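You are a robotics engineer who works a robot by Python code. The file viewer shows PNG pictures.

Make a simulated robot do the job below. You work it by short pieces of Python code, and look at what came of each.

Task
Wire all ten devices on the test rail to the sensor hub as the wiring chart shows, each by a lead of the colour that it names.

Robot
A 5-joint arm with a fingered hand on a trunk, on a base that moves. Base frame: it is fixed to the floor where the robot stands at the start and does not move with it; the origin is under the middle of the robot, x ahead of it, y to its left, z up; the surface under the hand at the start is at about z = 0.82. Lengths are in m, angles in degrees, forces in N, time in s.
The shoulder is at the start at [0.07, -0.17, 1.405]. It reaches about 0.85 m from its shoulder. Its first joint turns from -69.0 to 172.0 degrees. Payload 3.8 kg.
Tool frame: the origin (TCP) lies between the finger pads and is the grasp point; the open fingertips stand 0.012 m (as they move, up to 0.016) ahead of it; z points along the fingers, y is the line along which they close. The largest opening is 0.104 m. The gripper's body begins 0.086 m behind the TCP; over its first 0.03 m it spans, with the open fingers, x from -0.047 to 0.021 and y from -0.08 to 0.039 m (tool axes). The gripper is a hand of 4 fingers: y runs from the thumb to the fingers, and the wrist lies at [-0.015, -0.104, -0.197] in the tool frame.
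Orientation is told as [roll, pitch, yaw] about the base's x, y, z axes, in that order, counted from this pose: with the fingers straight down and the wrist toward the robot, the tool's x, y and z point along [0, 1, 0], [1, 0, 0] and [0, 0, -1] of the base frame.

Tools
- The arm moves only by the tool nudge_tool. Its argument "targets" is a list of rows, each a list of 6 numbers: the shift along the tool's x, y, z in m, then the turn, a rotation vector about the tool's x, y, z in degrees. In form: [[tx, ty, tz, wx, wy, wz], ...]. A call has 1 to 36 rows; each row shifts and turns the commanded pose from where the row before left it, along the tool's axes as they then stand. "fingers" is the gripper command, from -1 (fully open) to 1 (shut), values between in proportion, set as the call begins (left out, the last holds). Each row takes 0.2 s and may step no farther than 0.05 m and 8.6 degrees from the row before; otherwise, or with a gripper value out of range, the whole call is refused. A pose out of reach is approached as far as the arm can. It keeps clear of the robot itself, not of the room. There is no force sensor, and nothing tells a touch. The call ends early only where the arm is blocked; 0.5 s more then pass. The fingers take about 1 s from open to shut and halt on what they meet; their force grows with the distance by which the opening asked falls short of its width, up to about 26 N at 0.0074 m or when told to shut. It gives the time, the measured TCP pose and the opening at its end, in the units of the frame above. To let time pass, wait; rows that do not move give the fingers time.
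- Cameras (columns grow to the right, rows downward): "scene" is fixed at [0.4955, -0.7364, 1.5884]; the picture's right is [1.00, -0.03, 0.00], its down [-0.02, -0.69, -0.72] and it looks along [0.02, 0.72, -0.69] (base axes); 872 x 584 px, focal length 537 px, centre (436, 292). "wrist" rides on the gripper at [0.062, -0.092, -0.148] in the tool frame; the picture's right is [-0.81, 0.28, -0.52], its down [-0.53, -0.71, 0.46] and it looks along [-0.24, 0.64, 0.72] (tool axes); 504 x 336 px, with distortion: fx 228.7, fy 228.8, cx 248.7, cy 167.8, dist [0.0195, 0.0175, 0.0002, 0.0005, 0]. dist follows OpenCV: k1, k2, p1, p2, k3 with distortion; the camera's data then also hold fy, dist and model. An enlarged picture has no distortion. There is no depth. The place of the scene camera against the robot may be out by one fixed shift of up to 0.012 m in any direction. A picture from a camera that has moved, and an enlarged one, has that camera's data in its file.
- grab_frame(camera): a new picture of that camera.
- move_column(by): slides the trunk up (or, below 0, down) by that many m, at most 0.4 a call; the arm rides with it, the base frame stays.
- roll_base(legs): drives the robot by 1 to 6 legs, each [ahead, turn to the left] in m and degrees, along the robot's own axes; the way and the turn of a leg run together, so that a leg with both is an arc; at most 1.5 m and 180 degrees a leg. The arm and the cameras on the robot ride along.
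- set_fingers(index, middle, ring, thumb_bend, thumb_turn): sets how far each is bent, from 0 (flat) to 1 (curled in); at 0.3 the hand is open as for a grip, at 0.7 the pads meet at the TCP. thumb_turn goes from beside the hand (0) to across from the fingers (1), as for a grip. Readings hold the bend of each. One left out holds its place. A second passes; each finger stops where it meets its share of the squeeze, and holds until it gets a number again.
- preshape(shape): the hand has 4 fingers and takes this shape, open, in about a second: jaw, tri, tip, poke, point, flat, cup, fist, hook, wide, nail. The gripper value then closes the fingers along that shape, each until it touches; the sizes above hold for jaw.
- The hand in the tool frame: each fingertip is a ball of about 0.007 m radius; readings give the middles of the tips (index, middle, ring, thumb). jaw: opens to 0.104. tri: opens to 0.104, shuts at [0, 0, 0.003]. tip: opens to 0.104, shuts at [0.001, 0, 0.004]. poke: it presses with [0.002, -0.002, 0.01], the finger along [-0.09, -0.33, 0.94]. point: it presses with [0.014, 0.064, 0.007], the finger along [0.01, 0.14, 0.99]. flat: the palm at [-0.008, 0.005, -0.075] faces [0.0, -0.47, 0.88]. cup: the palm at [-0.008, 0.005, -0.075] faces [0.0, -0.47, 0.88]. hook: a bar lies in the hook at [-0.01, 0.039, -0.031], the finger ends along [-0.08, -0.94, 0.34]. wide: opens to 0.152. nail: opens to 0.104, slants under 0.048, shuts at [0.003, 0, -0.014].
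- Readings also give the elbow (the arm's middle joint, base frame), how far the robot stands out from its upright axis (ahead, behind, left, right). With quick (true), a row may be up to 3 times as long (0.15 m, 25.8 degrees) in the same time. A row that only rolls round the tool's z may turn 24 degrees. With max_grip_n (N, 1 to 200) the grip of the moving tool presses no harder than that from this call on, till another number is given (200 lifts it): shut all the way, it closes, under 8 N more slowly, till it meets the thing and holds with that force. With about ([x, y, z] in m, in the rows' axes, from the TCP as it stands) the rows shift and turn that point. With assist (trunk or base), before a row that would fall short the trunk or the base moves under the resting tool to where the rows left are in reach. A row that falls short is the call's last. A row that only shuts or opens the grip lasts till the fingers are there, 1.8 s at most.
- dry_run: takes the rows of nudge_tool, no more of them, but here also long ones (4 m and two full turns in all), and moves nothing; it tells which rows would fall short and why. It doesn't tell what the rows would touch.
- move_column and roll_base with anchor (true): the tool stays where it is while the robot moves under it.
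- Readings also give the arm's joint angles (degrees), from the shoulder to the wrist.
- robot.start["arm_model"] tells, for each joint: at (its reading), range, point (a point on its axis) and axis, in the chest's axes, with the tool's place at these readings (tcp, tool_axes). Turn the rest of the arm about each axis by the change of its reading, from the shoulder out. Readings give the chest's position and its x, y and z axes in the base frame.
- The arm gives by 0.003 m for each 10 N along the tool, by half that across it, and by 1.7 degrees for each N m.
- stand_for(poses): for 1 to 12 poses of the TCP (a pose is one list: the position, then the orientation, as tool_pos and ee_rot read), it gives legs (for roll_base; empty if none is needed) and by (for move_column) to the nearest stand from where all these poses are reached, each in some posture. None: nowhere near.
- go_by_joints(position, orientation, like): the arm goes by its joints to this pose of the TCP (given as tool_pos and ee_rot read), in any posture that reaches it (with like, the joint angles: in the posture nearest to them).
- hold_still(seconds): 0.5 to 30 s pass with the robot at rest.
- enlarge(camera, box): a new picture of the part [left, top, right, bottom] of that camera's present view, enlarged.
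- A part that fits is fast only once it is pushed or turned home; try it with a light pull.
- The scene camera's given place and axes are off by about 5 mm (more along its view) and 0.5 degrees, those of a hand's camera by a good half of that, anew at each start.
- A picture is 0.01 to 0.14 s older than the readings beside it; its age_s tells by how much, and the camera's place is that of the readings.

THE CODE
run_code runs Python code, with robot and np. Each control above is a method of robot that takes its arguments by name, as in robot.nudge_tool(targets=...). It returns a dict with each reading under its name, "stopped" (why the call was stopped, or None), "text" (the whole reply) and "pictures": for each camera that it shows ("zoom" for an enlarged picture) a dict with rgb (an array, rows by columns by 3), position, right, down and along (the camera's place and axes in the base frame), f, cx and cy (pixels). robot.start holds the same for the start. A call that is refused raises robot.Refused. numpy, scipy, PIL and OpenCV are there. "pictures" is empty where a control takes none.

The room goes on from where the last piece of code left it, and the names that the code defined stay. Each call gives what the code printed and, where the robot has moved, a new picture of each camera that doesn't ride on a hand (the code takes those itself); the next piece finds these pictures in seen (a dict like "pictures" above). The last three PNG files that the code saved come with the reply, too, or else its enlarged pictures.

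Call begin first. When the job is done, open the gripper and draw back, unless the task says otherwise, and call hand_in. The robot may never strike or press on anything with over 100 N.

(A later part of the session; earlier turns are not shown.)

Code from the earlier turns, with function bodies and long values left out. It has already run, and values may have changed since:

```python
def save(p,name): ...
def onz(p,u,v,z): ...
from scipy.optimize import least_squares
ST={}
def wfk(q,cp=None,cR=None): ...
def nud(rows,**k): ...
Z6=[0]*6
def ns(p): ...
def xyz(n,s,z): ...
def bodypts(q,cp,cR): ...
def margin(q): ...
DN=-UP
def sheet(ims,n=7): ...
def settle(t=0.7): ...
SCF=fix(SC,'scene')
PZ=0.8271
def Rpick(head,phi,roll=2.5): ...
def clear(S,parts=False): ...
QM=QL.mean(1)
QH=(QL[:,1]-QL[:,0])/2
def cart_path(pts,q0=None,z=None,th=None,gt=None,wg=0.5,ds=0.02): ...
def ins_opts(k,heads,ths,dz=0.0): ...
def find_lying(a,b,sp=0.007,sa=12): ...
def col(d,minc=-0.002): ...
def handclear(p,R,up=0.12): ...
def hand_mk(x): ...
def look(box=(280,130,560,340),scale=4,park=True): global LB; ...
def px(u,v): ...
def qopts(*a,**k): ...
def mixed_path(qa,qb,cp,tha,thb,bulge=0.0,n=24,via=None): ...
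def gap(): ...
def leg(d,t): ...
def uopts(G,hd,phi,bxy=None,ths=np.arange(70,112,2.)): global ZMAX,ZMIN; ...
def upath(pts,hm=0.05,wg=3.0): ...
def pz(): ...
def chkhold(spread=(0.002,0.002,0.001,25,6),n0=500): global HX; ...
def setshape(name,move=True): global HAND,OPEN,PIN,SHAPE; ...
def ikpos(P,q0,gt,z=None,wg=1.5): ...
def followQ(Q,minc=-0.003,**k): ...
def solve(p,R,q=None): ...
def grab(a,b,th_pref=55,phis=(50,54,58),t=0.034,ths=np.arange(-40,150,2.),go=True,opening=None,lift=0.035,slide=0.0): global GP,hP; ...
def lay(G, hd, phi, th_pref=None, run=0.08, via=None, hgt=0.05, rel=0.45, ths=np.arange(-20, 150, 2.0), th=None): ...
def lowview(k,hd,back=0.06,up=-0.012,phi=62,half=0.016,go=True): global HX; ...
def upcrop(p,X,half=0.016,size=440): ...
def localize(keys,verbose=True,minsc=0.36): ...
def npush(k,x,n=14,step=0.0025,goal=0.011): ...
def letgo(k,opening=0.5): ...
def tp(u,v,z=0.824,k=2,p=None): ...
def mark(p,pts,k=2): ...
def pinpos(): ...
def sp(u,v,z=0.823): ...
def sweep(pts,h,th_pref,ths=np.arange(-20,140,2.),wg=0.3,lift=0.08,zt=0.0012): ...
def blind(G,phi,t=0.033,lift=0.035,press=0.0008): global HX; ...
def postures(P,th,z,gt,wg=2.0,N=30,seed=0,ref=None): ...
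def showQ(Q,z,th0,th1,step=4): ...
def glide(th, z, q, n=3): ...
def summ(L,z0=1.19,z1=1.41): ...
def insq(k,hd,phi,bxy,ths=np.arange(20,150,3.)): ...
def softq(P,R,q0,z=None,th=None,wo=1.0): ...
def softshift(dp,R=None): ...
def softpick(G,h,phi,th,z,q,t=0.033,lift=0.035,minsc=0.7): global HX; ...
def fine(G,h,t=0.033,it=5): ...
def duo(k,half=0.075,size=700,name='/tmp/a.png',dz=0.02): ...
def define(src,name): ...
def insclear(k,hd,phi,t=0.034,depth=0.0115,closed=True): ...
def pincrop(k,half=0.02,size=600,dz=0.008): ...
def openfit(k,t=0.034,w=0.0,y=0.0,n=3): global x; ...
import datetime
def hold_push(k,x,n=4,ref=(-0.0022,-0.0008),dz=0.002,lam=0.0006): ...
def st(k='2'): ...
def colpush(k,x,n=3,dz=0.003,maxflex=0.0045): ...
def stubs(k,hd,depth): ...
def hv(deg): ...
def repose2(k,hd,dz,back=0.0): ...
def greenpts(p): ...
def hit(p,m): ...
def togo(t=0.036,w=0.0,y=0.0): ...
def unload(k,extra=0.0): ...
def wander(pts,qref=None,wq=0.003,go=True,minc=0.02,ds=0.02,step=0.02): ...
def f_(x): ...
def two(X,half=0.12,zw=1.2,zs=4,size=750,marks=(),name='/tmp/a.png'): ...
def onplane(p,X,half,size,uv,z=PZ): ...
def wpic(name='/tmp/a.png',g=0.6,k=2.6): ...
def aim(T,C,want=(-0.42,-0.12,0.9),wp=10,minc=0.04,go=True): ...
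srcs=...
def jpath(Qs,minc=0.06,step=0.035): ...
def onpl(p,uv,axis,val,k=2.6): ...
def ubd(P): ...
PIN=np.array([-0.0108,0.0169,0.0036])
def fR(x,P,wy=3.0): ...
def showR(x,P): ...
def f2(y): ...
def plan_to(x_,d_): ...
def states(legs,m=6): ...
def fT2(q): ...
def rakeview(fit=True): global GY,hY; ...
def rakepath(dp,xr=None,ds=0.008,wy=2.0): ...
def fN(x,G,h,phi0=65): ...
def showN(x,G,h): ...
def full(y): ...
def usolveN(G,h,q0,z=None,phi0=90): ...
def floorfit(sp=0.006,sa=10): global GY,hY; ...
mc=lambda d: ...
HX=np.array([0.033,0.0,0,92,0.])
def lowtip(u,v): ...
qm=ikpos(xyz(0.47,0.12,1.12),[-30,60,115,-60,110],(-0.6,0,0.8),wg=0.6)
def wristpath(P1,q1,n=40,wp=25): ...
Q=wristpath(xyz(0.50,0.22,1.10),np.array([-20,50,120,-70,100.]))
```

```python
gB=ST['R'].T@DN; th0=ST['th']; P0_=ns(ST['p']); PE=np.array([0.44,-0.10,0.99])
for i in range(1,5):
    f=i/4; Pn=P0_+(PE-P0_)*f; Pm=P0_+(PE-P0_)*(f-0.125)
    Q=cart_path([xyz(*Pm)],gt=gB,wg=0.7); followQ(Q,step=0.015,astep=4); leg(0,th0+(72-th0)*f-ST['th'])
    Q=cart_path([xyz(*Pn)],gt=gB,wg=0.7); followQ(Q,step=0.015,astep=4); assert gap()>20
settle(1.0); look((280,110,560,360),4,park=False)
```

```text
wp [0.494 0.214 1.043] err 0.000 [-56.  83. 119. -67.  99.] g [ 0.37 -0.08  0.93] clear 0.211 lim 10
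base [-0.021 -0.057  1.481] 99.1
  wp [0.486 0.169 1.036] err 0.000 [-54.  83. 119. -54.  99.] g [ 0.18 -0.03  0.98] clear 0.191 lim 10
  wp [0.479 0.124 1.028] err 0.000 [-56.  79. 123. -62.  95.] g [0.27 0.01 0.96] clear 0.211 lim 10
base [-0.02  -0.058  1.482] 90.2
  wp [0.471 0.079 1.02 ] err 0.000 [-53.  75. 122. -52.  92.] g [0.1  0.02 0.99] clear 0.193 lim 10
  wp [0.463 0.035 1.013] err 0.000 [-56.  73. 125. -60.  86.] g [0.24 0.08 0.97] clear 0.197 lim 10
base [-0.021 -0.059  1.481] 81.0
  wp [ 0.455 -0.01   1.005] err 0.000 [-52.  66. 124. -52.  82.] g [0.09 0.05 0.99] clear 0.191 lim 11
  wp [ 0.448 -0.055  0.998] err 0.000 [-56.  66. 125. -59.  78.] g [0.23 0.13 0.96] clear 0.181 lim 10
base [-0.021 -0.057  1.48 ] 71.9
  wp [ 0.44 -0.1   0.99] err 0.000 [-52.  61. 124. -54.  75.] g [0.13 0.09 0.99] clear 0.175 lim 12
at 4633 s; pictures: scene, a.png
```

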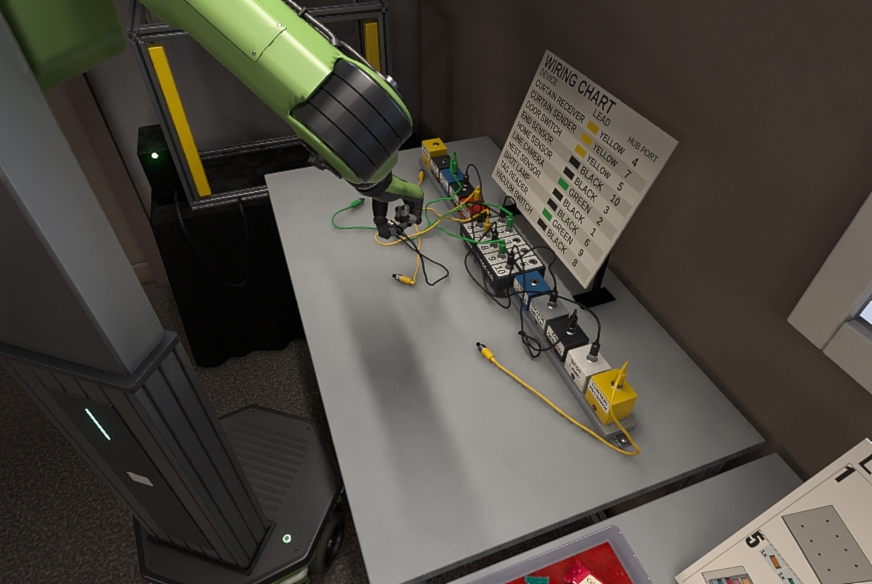

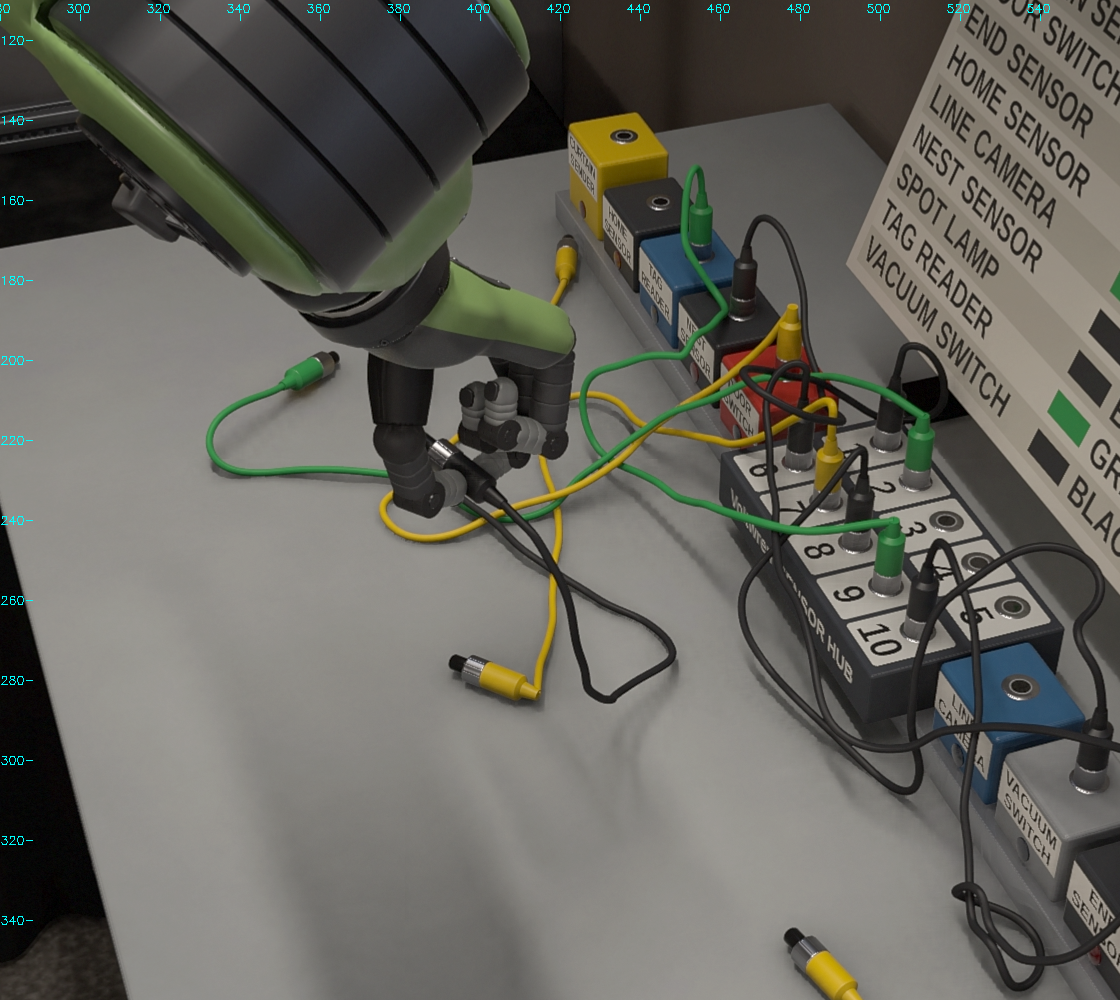

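```python
o=chkhold(); ph=float(np.clip(HX[3],95,112)); G_=xyz(0.39,-0.16,PZ)
for h_ in (135,125,145,155):
    L=[l for l in qopts(G_,h_,ph,np.arange(50,90,2.)) if l[1]<1.43]; print(h_,[(int(l[0]),round(margin(l[2])),round(l[1],2)) for l in L][::2])
    if L and max(margin(l[2]) for l in L)>12: break
lay(G_,h_,ph,th_pref=72,run=0.03,hgt=0.08,ths=np.arange(50,90,2.)); look((290,130,650,400),4); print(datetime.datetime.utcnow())
```

```text
hold [ 32.2   2.4   0.8 112.8  -2.5] [1.64] w 0.1 gap 22.1 [  4.3  10.  -14.2   2.9 -12.1 -15.1]
135 []
125 []
145 []
155 [(50, 22, np.float64(1.33))]
  th 50 z 1.326 [-36.  30. 122. -49.   3.] m 21 g 0.4
 transit: zc 1.406 turns 3 clear 0.077 far 0.00 n 0.41..0.44 s -0.20..-0.09 z 0.89..0.92
Traceback (most recent call last):
  File "code585", line 5, in <module>
    lay(G_,h_,ph,th_pref=72,run=0.03,hgt=0.08,ths=np.arange(50,90,2.)); look((290,130,650,400),4); print(datetime.datetime.utcnow())
    ~~~^^^^^^^^^^^^^^^^^^^^^^^^^^^^^^^^^^^^^^^^^^^^^^^^^^^^^^^^^^^^^^^
  File "code326", line 7, in lay
    q,z=solve(G-R@PIN,R,q); column(z+0.022); followQ(mixed_path(ST['q'].copy(),q,ST['cp'],ST['th'],ST['th'],0,8)[1:],step=0.012); print(' gap',gap())
        ~~~~~^^^^^^^^^^^^^
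  File "code320", line 8, in solve
    q,z=_solve0(p,R,q); assert 1.0<z<1.484,('trunk out of range',z); return q,z
        ~~~~~~~^^^^^^^
  File "code23", line 7, in solve
    q,z,e=refine(p,R,q,ST['cp'][2],ST['th'],ST['cp'][:2]); assert e<1e-3,e
                                                                  ^^^^^^
AssertionError: 0.0037672994081212655
at 4644 s; pictures: scene, 8946_zoom.png
```

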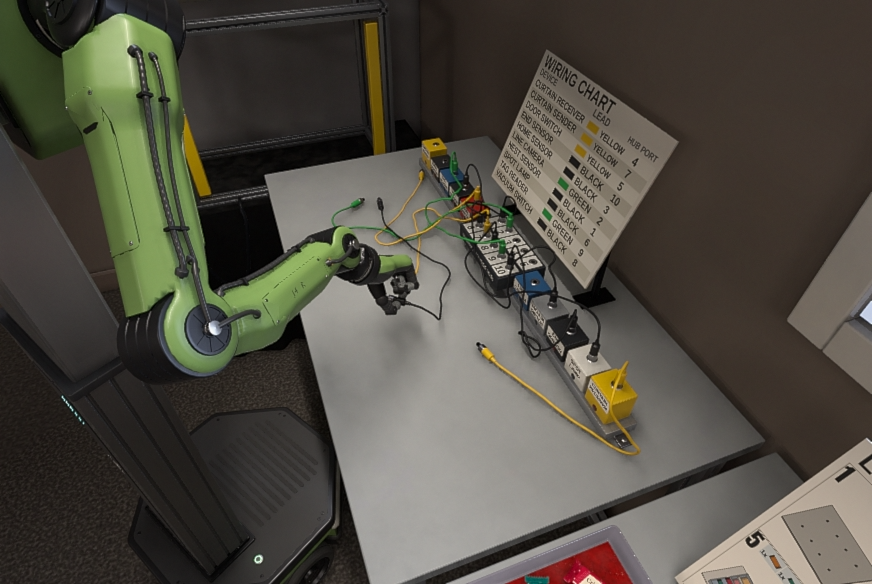

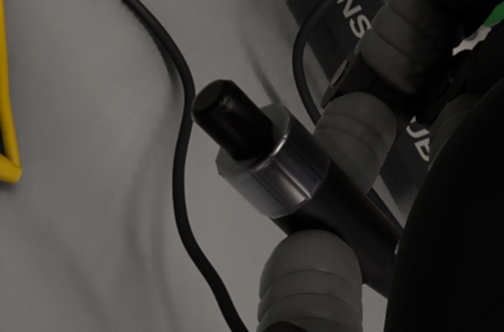

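```python
import inspect
print(pinpos())
```

```text
[ 0.4483 -0.0403  0.9082]
at 4644 s; pictures: none, as the robot has not moved
```

```python
print(ST['q'],ST['th'],ST['cp'],ST['p'])
look((290,130,650,400),4,park=False)
r=robot.grab_frame(camera='wrist'); save(r['pictures']['wrist']['rgb'],'/tmp/b.png')
```

```text
[-37.6  37.  119.2 -42.2  10.6] 49.969214856408186 [-0.0011 -0.0606  1.4068] [ 0.4553 -0.0435  0.8959]
at 4644 s; pictures: a.png, b.png
```

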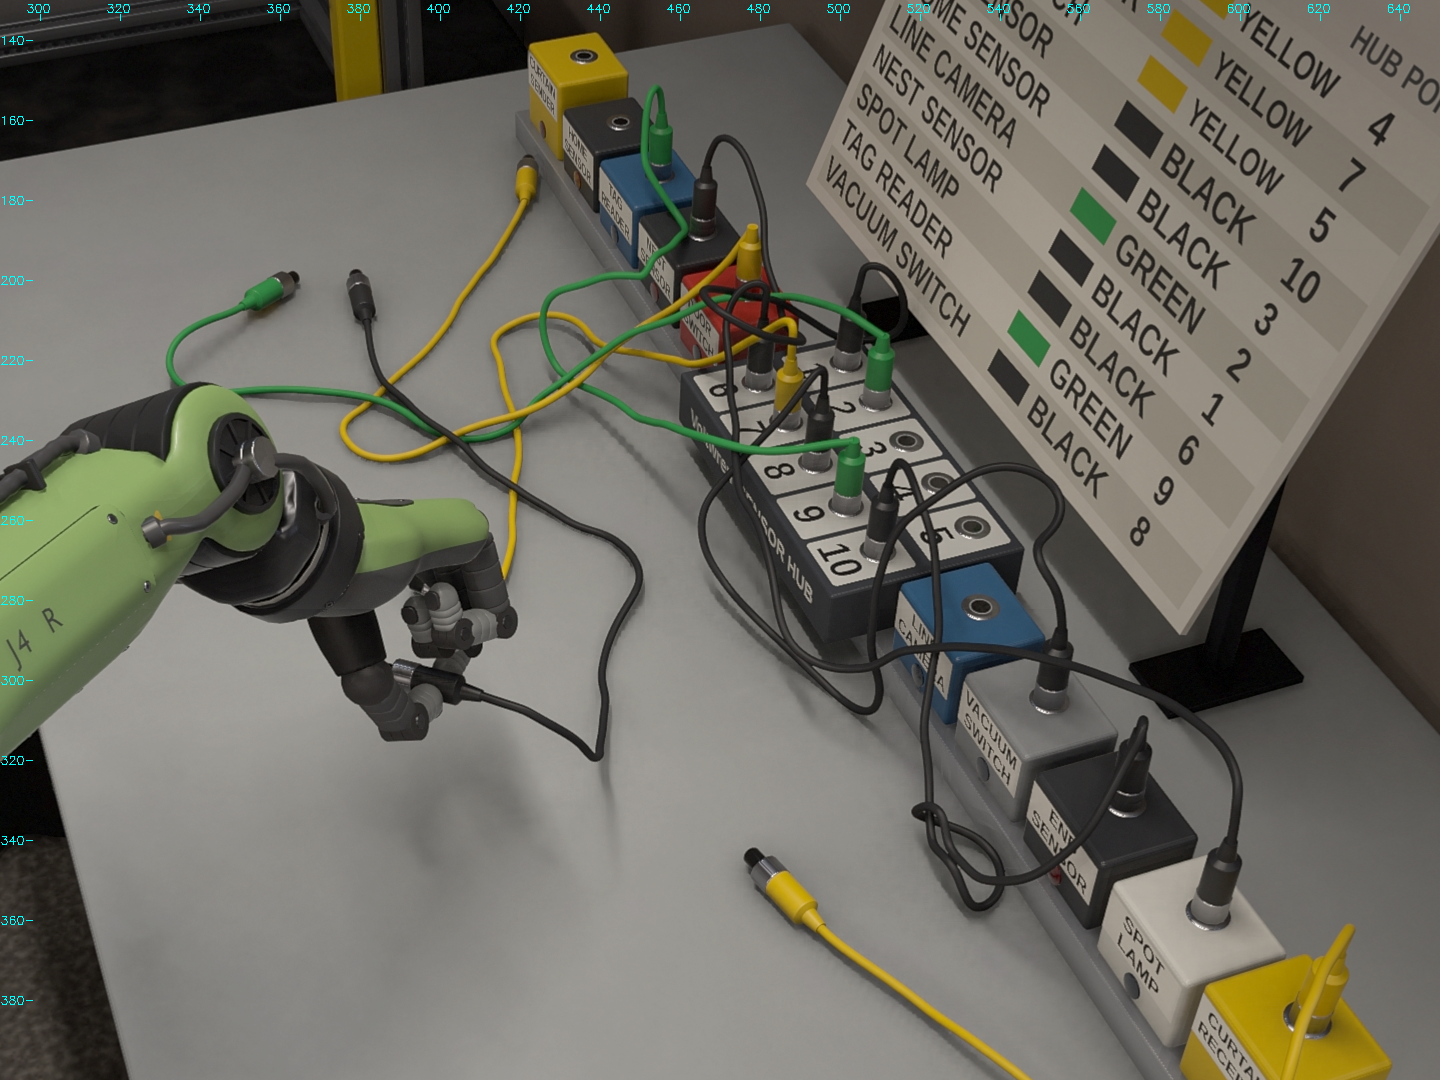

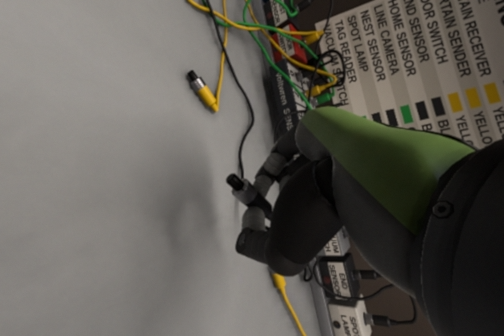

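```python
a,dt=hand_mk(HX); print(HX, ST['R']@dt, ST['p']+ST['R']@a)
o=chkhold(spread=(0.002,0.002,0.001,8,6)); save(sheet(o,len(o)),'/tmp/a.png')
a,dt=hand_mk(HX); print(HX, ST['R']@dt, ST['p']+ST['R']@a)
```

```text
[  0.0322   0.0024   0.0008 112.8416  -2.5264] [-0.924   0.3822  0.0111] [ 0.4188 -0.0272  0.9061]
  hold [ 31.9   1.4   0.3 110.5  -1.1] [1.75] w -0.9 gap 23.1 [  4.3  10.  -14.2   2.6 -13.1 -14.8]
[  0.0319   0.0014   0.0003 110.497   -1.0565] [-0.9135  0.4056 -0.0297] [ 0.419  -0.0276  0.9058]
at 4644 s; pictures: scene, a.png
```

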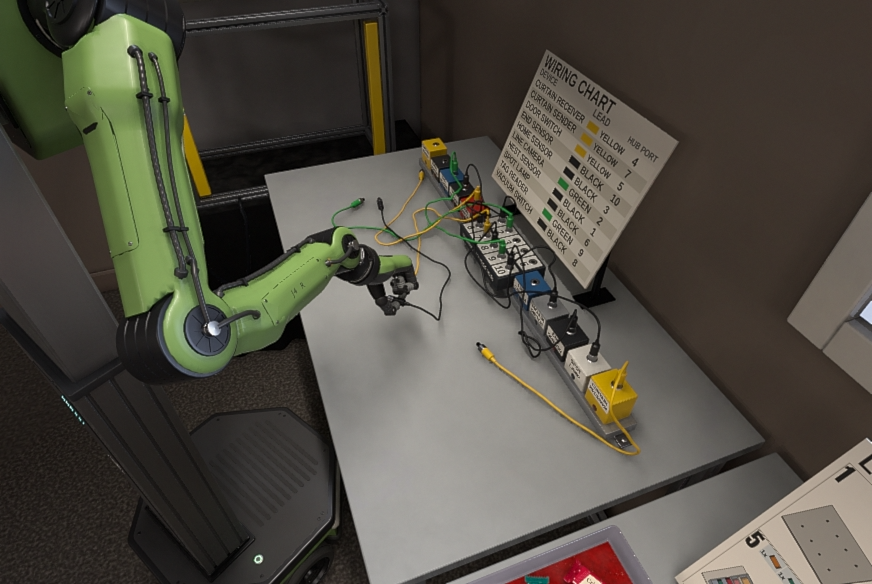

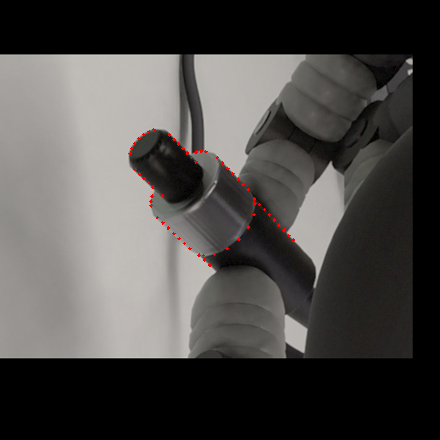

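```python
d=PZ+0.003-pinpos()[2]; col(d+0.012); settle(0.5); print(pinpos(),gap()); col(PZ+0.002-pinpos()[2]); print(pinpos(),gap())
nud([Z6]*3,fingers=0.45); col(0.02); col(min(0.10,1.483-ST['cp'][2])); settle(0.5)
look((290,130,650,400),4)
```

```text
[ 0.4482 -0.0408  0.8434] 23.1
[ 0.4487 -0.0407  0.8299] 23.1
at 4658 s; pictures: scene, a.png
```

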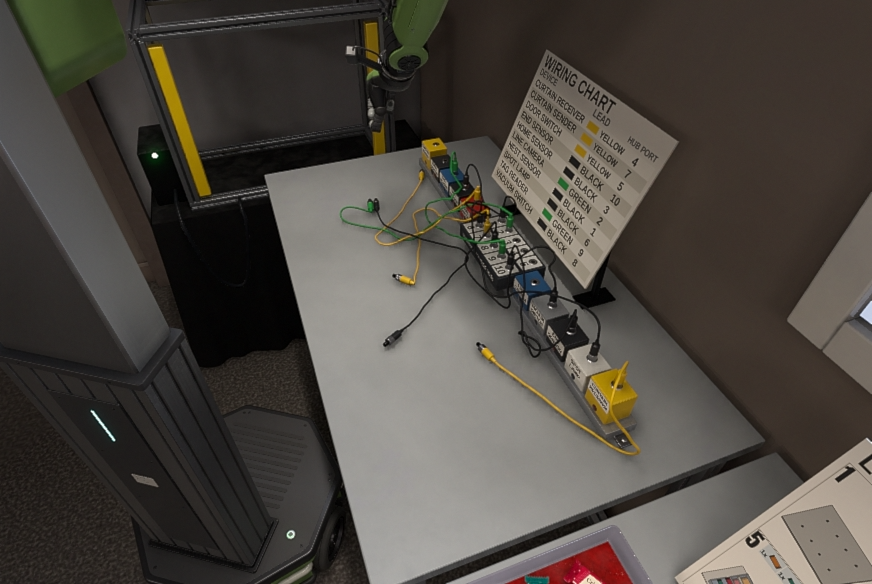

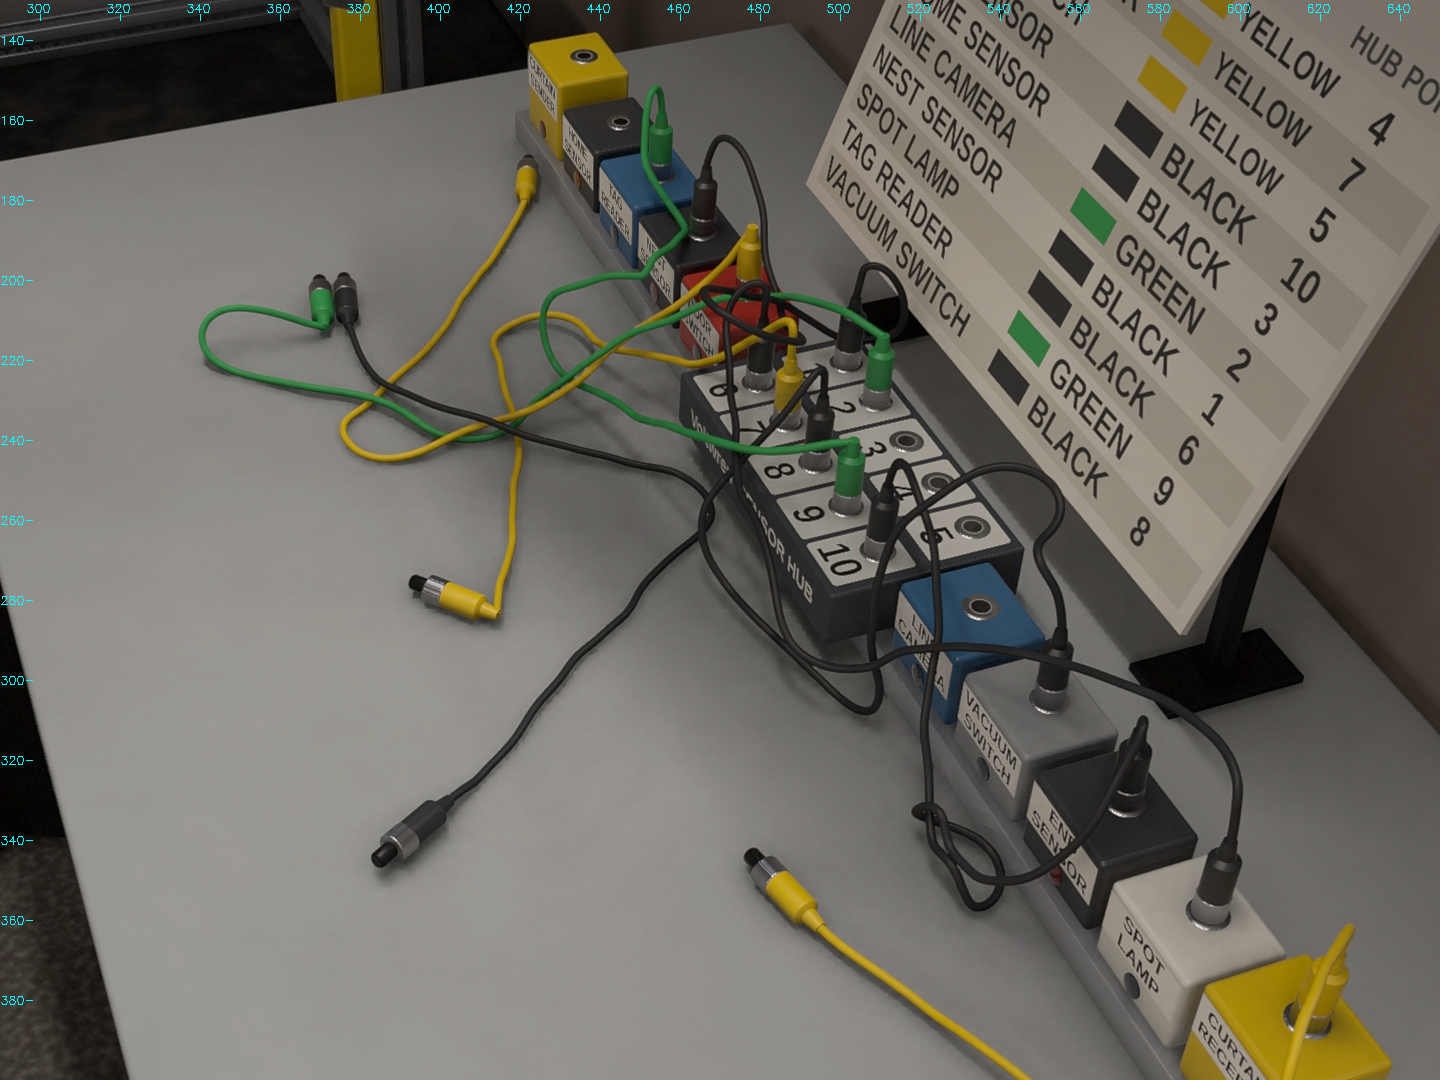

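```python
look((320,170,440,260),6,park=False)
print([n for n in srcs if 'sweep(' in srcs[n]] if isinstance(srcs,dict) else [i for i,s_ in enumerate(srcs) if 'sweep(' in s_])
```

```text
[375]
at 4658 s; pictures: a.png
```

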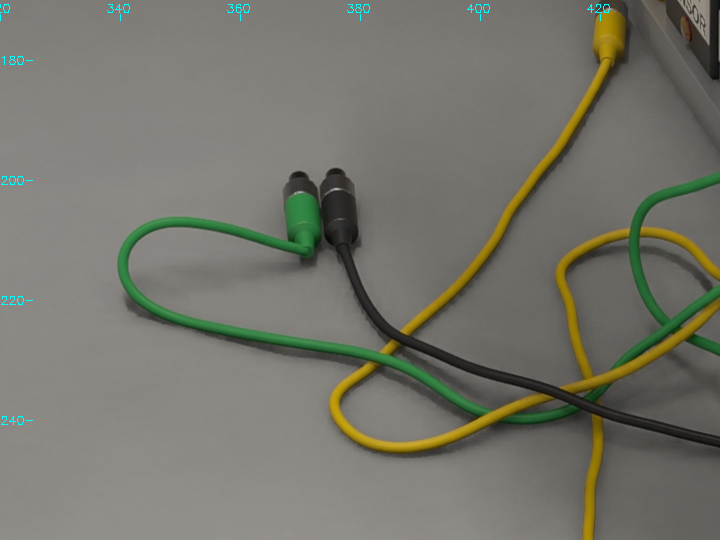

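```python
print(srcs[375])
def tp(u,v,z=PZ): return np.round(ns(onz(SCF,*px(u,v),z)),3)
for nm,uv in dict(Gtip=(298,172),Gboot=(308,250),Btip=(335,168),Bboot=(345,250),loopL=(122,265),loopin=(200,270),gk=(250,235),k1=(385,330)).items(): print(nm,tp(*uv))
GB,hB,o=find_lying(px(335,168),px(345,250)); GG,hG,o2=find_lying(px(298,172),px(308,250)); save(sheet(o+o2,2),'/tmp/a.png')
for phi in (50,55,58,65): print(phi,[(l[0],round(l[1],2),round(l[3],1)) for l in qopts(GB,hB,phi,np.arange(-40,150,4.))])
```

```text
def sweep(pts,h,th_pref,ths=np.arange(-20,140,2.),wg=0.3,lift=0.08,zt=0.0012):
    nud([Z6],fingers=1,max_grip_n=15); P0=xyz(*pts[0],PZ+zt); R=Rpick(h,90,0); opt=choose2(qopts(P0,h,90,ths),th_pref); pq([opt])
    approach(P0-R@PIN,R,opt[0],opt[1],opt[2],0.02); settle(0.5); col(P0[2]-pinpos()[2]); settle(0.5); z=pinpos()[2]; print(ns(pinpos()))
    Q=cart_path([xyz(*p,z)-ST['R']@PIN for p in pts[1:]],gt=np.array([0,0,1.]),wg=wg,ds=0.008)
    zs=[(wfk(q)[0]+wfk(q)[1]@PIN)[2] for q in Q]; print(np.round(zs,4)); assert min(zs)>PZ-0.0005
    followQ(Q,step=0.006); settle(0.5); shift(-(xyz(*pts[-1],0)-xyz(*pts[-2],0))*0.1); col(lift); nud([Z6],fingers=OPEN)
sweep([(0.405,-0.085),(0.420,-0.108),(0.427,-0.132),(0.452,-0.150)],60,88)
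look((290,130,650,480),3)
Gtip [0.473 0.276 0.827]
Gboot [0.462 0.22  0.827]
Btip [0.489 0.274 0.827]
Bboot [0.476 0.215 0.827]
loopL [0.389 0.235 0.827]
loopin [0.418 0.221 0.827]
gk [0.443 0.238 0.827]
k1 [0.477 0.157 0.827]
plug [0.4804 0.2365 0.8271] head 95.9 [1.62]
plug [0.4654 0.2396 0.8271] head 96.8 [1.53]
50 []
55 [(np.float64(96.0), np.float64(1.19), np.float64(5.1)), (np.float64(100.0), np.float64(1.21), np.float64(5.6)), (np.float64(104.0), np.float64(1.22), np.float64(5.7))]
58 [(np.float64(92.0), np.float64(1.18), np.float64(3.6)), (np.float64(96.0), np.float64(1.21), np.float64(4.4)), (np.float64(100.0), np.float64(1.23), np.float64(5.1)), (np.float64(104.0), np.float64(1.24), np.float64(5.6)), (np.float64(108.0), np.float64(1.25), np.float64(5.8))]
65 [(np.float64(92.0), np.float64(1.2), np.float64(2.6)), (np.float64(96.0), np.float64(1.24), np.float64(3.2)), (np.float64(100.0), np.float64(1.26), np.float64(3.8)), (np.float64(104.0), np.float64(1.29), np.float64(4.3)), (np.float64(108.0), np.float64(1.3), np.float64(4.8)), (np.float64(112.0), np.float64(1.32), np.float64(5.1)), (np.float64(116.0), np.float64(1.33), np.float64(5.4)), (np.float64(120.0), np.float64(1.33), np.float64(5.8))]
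at 4658 s; pictures: a.png
```

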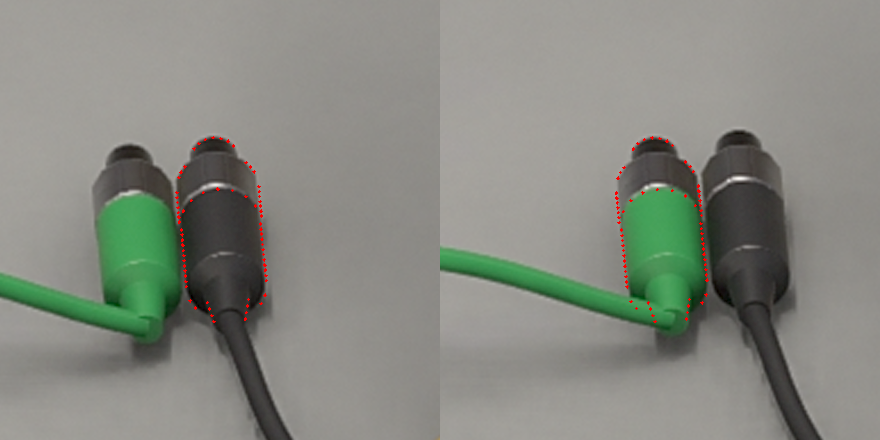

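```python
sweep([(0.418,0.215),(0.395,0.222),(0.372,0.222),(0.352,0.215)],90,80)
look((290,130,530,310),6)
```

```text
th 106 z 1.336 [ -16.   33.  106. -101.  112.] m 13 g 1.7
[0.4162 0.2135 0.8286]
  wp [0.394 0.22  0.814] err 0.000 [ -18.   34.  116. -105.  112.] g [-0.05  0.06  1.  ] clear 0.001 lim 10
  wp [0.371 0.22  0.814] err 0.000 [ -19.   32.  119. -105.  111.] g [-0.06  0.11  0.99] clear -0.000 lim 10
  wp [0.351 0.213 0.814] err 0.000 [ -21.   30.  122. -105.  110.] g [-0.06  0.14  0.99] clear -0.001 lim 10
[0.8298 0.8293 0.8287 0.8286 0.8286 0.8286 0.8286 0.8286 0.8286]
at 4689 s; pictures: scene, a.png
```

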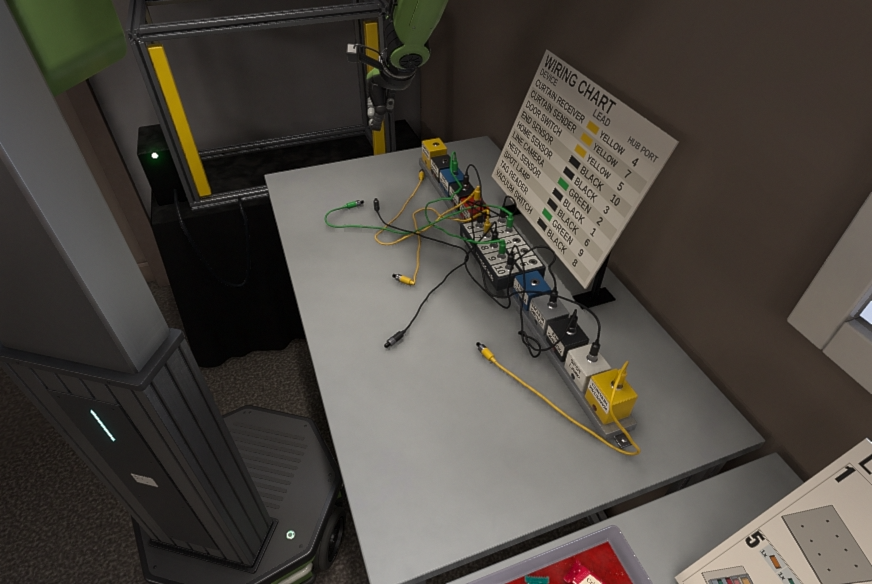

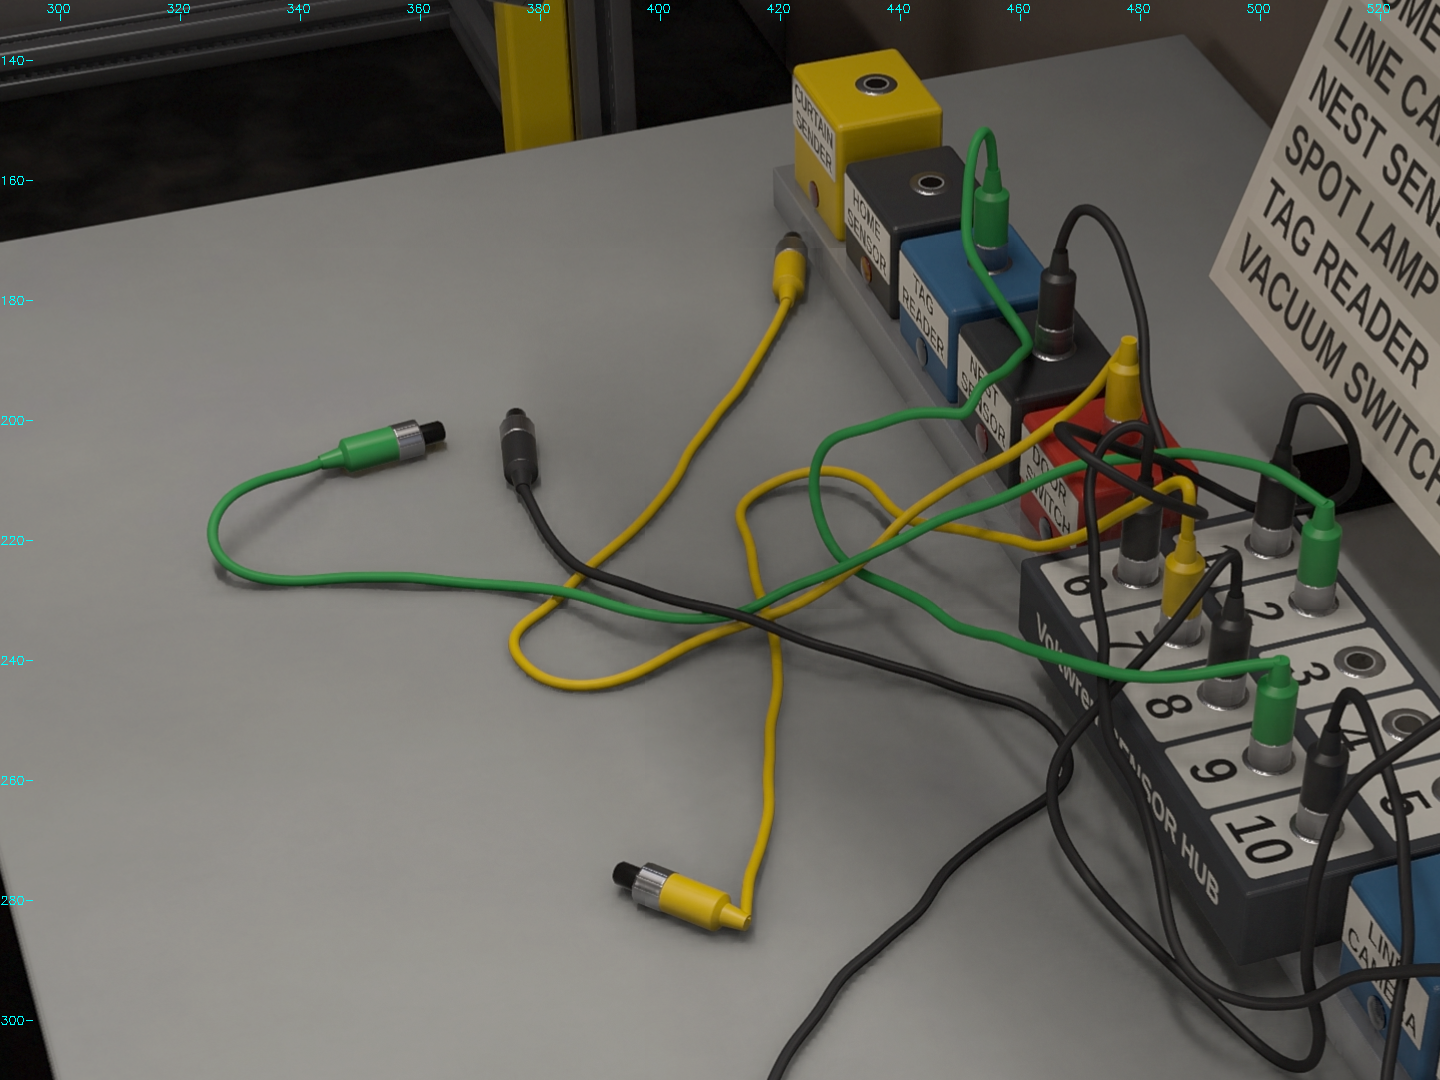

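```python
keep=HX.copy()
for k in ('3','4','5'):
  for phi_ in (50,57):
    for hd_ in (5,12,20,28,36):
        HX=np.array([0.036,0.001,0,phi_,0.]); L=ins_opts(k,[hd_],np.arange(40,120,4.))
        print(k,phi_,hd_,stubs(k,hd_,0.0055),[(o['th'],round(o['z'],2),round(o['g'],1),round(o['c']*1000)) for o in L][::2])
HX=keep
```

```text
3 50 5 [34. -1. -5. -1. 14.] [(np.float64(68.0), np.float64(1.24), np.float64(1.6), -5), (np.float64(76.0), np.float64(1.34), np.float64(1.6), -5)]
3 50 12 [ 36.   2. -11.   4.   7.] [(np.float64(68.0), np.float64(1.23), np.float64(1.6), -1), (np.float64(76.0), np.float64(1.33), np.float64(1.9), -1), (np.float64(84.0), np.float64(1.4), np.float64(2.4), -1)]
3 50 20 [ 39.   7. -15.  11.   1.] [(np.float64(68.0), np.float64(1.22), np.float64(1.7), 1), (np.float64(76.0), np.float64(1.31), np.float64(2.0), 1), (np.float64(84.0), np.float64(1.37), np.float64(2.6), 1), (np.float64(92.0), np.float64(1.41), np.float64(4.3), 1)]
3 50 28 [ 43.   8. -13.  17.   1.] [(np.float64(68.0), np.float64(1.2), np.float64(1.6), -2), (np.float64(76.0), np.float64(1.28), np.float64(2.1), -2), (np.float64(84.0), np.float64(1.34), np.float64(2.7), -2), (np.float64(92.0), np.float64(1.38), np.float64(4.8), -2)]
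3 50 36 [ 49.  12. -12.  14.   6.] [(np.float64(72.0), np.float64(1.21), np.float64(1.8), -2), (np.float64(80.0), np.float64(1.28), np.float64(2.4), -2), (np.float64(88.0), np.float64(1.33), np.float64(3.4), -2)]
3 57 5 [33. -3. -5. -7. 15.] [(np.float64(64.0), np.float64(1.18), np.float64(1.3), -11), (np.float64(72.0), np.float64(1.33), np.float64(1.3), -11)]
3 57 12 [ 35.   1. -10.  -1.   6.] [(np.float64(64.0), np.float64(1.18), np.float64(1.4), -7), (np.float64(72.0), np.float64(1.3), np.float64(1.6), -7), (np.float64(80.0), np.float64(1.4), np.float64(2.1), -7)]
3 57 20 [ 39.   5. -13.   6.  -2.] [(np.float64(68.0), np.float64(1.23), np.float64(1.6), -4), (np.float64(76.0), np.float64(1.32), np.float64(2.0), -4), (np.float64(84.0), np.float64(1.39), np.float64(2.9), -4)]
3 57 28 [ 44.   8. -10.  12.  -4.] [(np.float64(68.0), np.float64(1.21), np.float64(1.6), -7), (np.float64(76.0), np.float64(1.29), np.float64(2.1), -7), (np.float64(84.0), np.float64(1.35), np.float64(2.8), -7)]
3 57 36 [ 50.  13. -12.   7.  -4.] [(np.float64(72.0), np.float64(1.22), np.float64(1.9), -7), (np.float64(80.0), np.float64(1.29), np.float64(2.5), -7), (np.float64(88.0), np.float64(1.34), np.float64(4.0), -7)]
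4 50 5 [ 69.  34.  -1.  10. -14.] [(np.float64(64.0), np.float64(1.22), np.float64(1.6), -5), (np.float64(72.0), np.float64(1.32), np.float64(1.7), -5), (np.float64(80.0), np.float64(1.41), np.float64(2.2), -5)]
4 50 12 [ 72.  36.   2.   8. -10.] [(np.float64(64.0), np.float64(1.21), np.float64(1.6), -1), (np.float64(72.0), np.float64(1.31), np.float64(1.9), -1), (np.float64(80.0), np.float64(1.38), np.float64(2.4), -1)]
4 50 20 [76. 39.  7.  6. -2.] [(np.float64(64.0), np.float64(1.2), np.float64(1.6), 1), (np.float64(72.0), np.float64(1.29), np.float64(2.0), 1), (np.float64(80.0), np.float64(1.35), np.float64(2.5), 1), (np.float64(88.0), np.float64(1.39), np.float64(4.0), 1)]
4 50 28 [81. 43.  8.  2.  1.] [(np.float64(68.0), np.float64(1.22), np.float64(1.8), -2), (np.float64(76.0), np.float64(1.29), np.float64(2.3), -2), (np.float64(84.0), np.float64(1.34), np.float64(3.1), -2)]
4 50 36 [86. 49. 12.  1.  1.] [(np.float64(68.0), np.float64(1.19), np.float64(1.7), -2), (np.float64(76.0), np.float64(1.26), np.float64(2.4), -2), (np.float64(84.0), np.float64(1.31), np.float64(3.3), -2)]
4 57 5 [ 69.  33.  -3.   5. -11.] [(np.float64(64.0), np.float64(1.23), np.float64(1.4), -11), (np.float64(72.0), np.float64(1.36), np.float64(1.6), -11)]
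4 57 12 [72. 35.  1.  2. -9.] [(np.float64(64.0), np.float64(1.22), np.float64(1.5), -7), (np.float64(72.0), np.float64(1.33), np.float64(1.8), -7), (np.float64(80.0), np.float64(1.41), np.float64(2.6), -7)]
4 57 20 [76. 39.  5.  1. -6.] [(np.float64(64.0), np.float64(1.21), np.float64(1.6), -4), (np.float64(72.0), np.float64(1.3), np.float64(2.0), -4), (np.float64(80.0), np.float64(1.37), np.float64(2.7), -4)]
4 57 28 [82. 44.  8. -4. -6.] [(np.float64(64.0), np.float64(1.18), np.float64(1.5), -7), (np.float64(72.0), np.float64(1.27), np.float64(2.1), -7), (np.float64(80.0), np.float64(1.33), np.float64(2.8), -7)]
4 57 36 [87. 50. 13. -5. -4.] []
5 50 5 [106.  69.  34.   5.  -5.] [(np.float64(60.0), np.float64(1.2), np.float64(1.5), 0), (np.float64(68.0), np.float64(1.3), np.float64(1.8), 0), (np.float64(76.0), np.float64(1.38), np.float64(2.1), 0)]
5 50 12 [109.  72.  36.   7. -11.] [(np.float64(60.0), np.float64(1.19), np.float64(1.5), 2), (np.float64(68.0), np.float64(1.29), np.float64(1.9), 2), (np.float64(76.0), np.float64(1.36), np.float64(2.3), 2), (np.float64(84.0), np.float64(1.41), np.float64(3.7), 2)]
5 50 20 [113.  76.  39.   7. -15.] [(np.float64(64.0), np.float64(1.22), np.float64(1.8), 1), (np.float64(72.0), np.float64(1.3), np.float64(2.2), 1), (np.float64(80.0), np.float64(1.35), np.float64(2.9), 1)]
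5 50 28 [118.  81.  43.   8. -13.] [(np.float64(64.0), np.float64(1.19), np.float64(1.7), -2), (np.float64(72.0), np.float64(1.27), np.float64(2.2), -2), (np.float64(80.0), np.float64(1.32), np.float64(3.1), -2)]
5 50 36 [124.  86.  49.  12. -12.] [(np.float64(68.0), np.float64(1.2), np.float64(1.9), -2), (np.float64(76.0), np.float64(1.26), np.float64(2.6), -2), (np.float64(84.0), np.float64(1.3), np.float64(3.9), -2)]
5 57 5 [106.  69.  33.  -0.  -5.] [(np.float64(60.0), np.float64(1.21), np.float64(1.4), -6), (np.float64(68.0), np.float64(1.33), np.float64(1.6), -6)]
5 57 12 [109.  72.  35.   3. -10.] [(np.float64(60.0), np.float64(1.2), np.float64(1.5), -2), (np.float64(68.0), np.float64(1.3), np.float64(1.8), -2), (np.float64(76.0), np.float64(1.38), np.float64(2.5), -2)]
5 57 20 [114.  76.  39.   5. -13.] [(np.float64(64.0), np.float64(1.23), np.float64(1.7), -4), (np.float64(72.0), np.float64(1.32), np.float64(2.2), -4), (np.float64(80.0), np.float64(1.37), np.float64(3.3), -4)]
5 57 28 [119.  82.  44.   8. -10.] [(np.float64(64.0), np.float64(1.2), np.float64(1.7), -7), (np.float64(72.0), np.float64(1.28), np.float64(2.3), -7), (np.float64(80.0), np.float64(1.33), np.float64(3.3), -7)]
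5 57 36 [124.  87.  50.  13. -12.] [(np.float64(68.0), np.float64(1.21), np.float64(1.9), -7), (np.float64(76.0), np.float64(1.27), np.float64(2.7), -7), (np.float64(84.0), np.float64(1.3), np.float64(4.4), -7)]
at 4689 s; pictures: none, as the robot has not moved
```

```python
for phi in (42,45,48,50):
    print(phi,round(handclear(GB-Rpick(125,phi)@PIN,Rpick(125,phi)),4),[(h_,len(qopts(GB,h_,phi,np.arange(40,150,4.)))) for h_ in (105,115,125,135)])
sweep([(0.446,0.211),(0.466,0.211),(0.487,0.213)],90,80)
look((290,130,530,310),6)
```

```text
42 -0.0038 [(105, 0), (115, 0), (125, 0), (135, 0)]
45 -0.0015 [(105, 0), (115, 0), (125, 0), (135, 0)]
48 0.0008 [(105, 0), (115, 0), (125, 0), (135, 0)]
50 0.0024 [(105, 0), (115, 0), (125, 0), (135, 0)]
  th 102 z 1.324 [ -12.   34.  104. -101.  107.] m 14 g 1.7
[0.447 0.212 0.829]
  wp [0.465 0.209 0.815] err 0.000 [ -13.   38.  109. -105.  106.] g [-0.01 -0.03  1.  ] clear 0.001 lim 10
  wp [0.486 0.211 0.815] err 0.000 [ -12.   40.  106. -103.  106.] g [-0.01 -0.06  1.  ] clear 0.001 lim 11
[0.8288 0.8289 0.8289 0.829  0.8289 0.8289]
at 4720 s; pictures: scene, a.png
```

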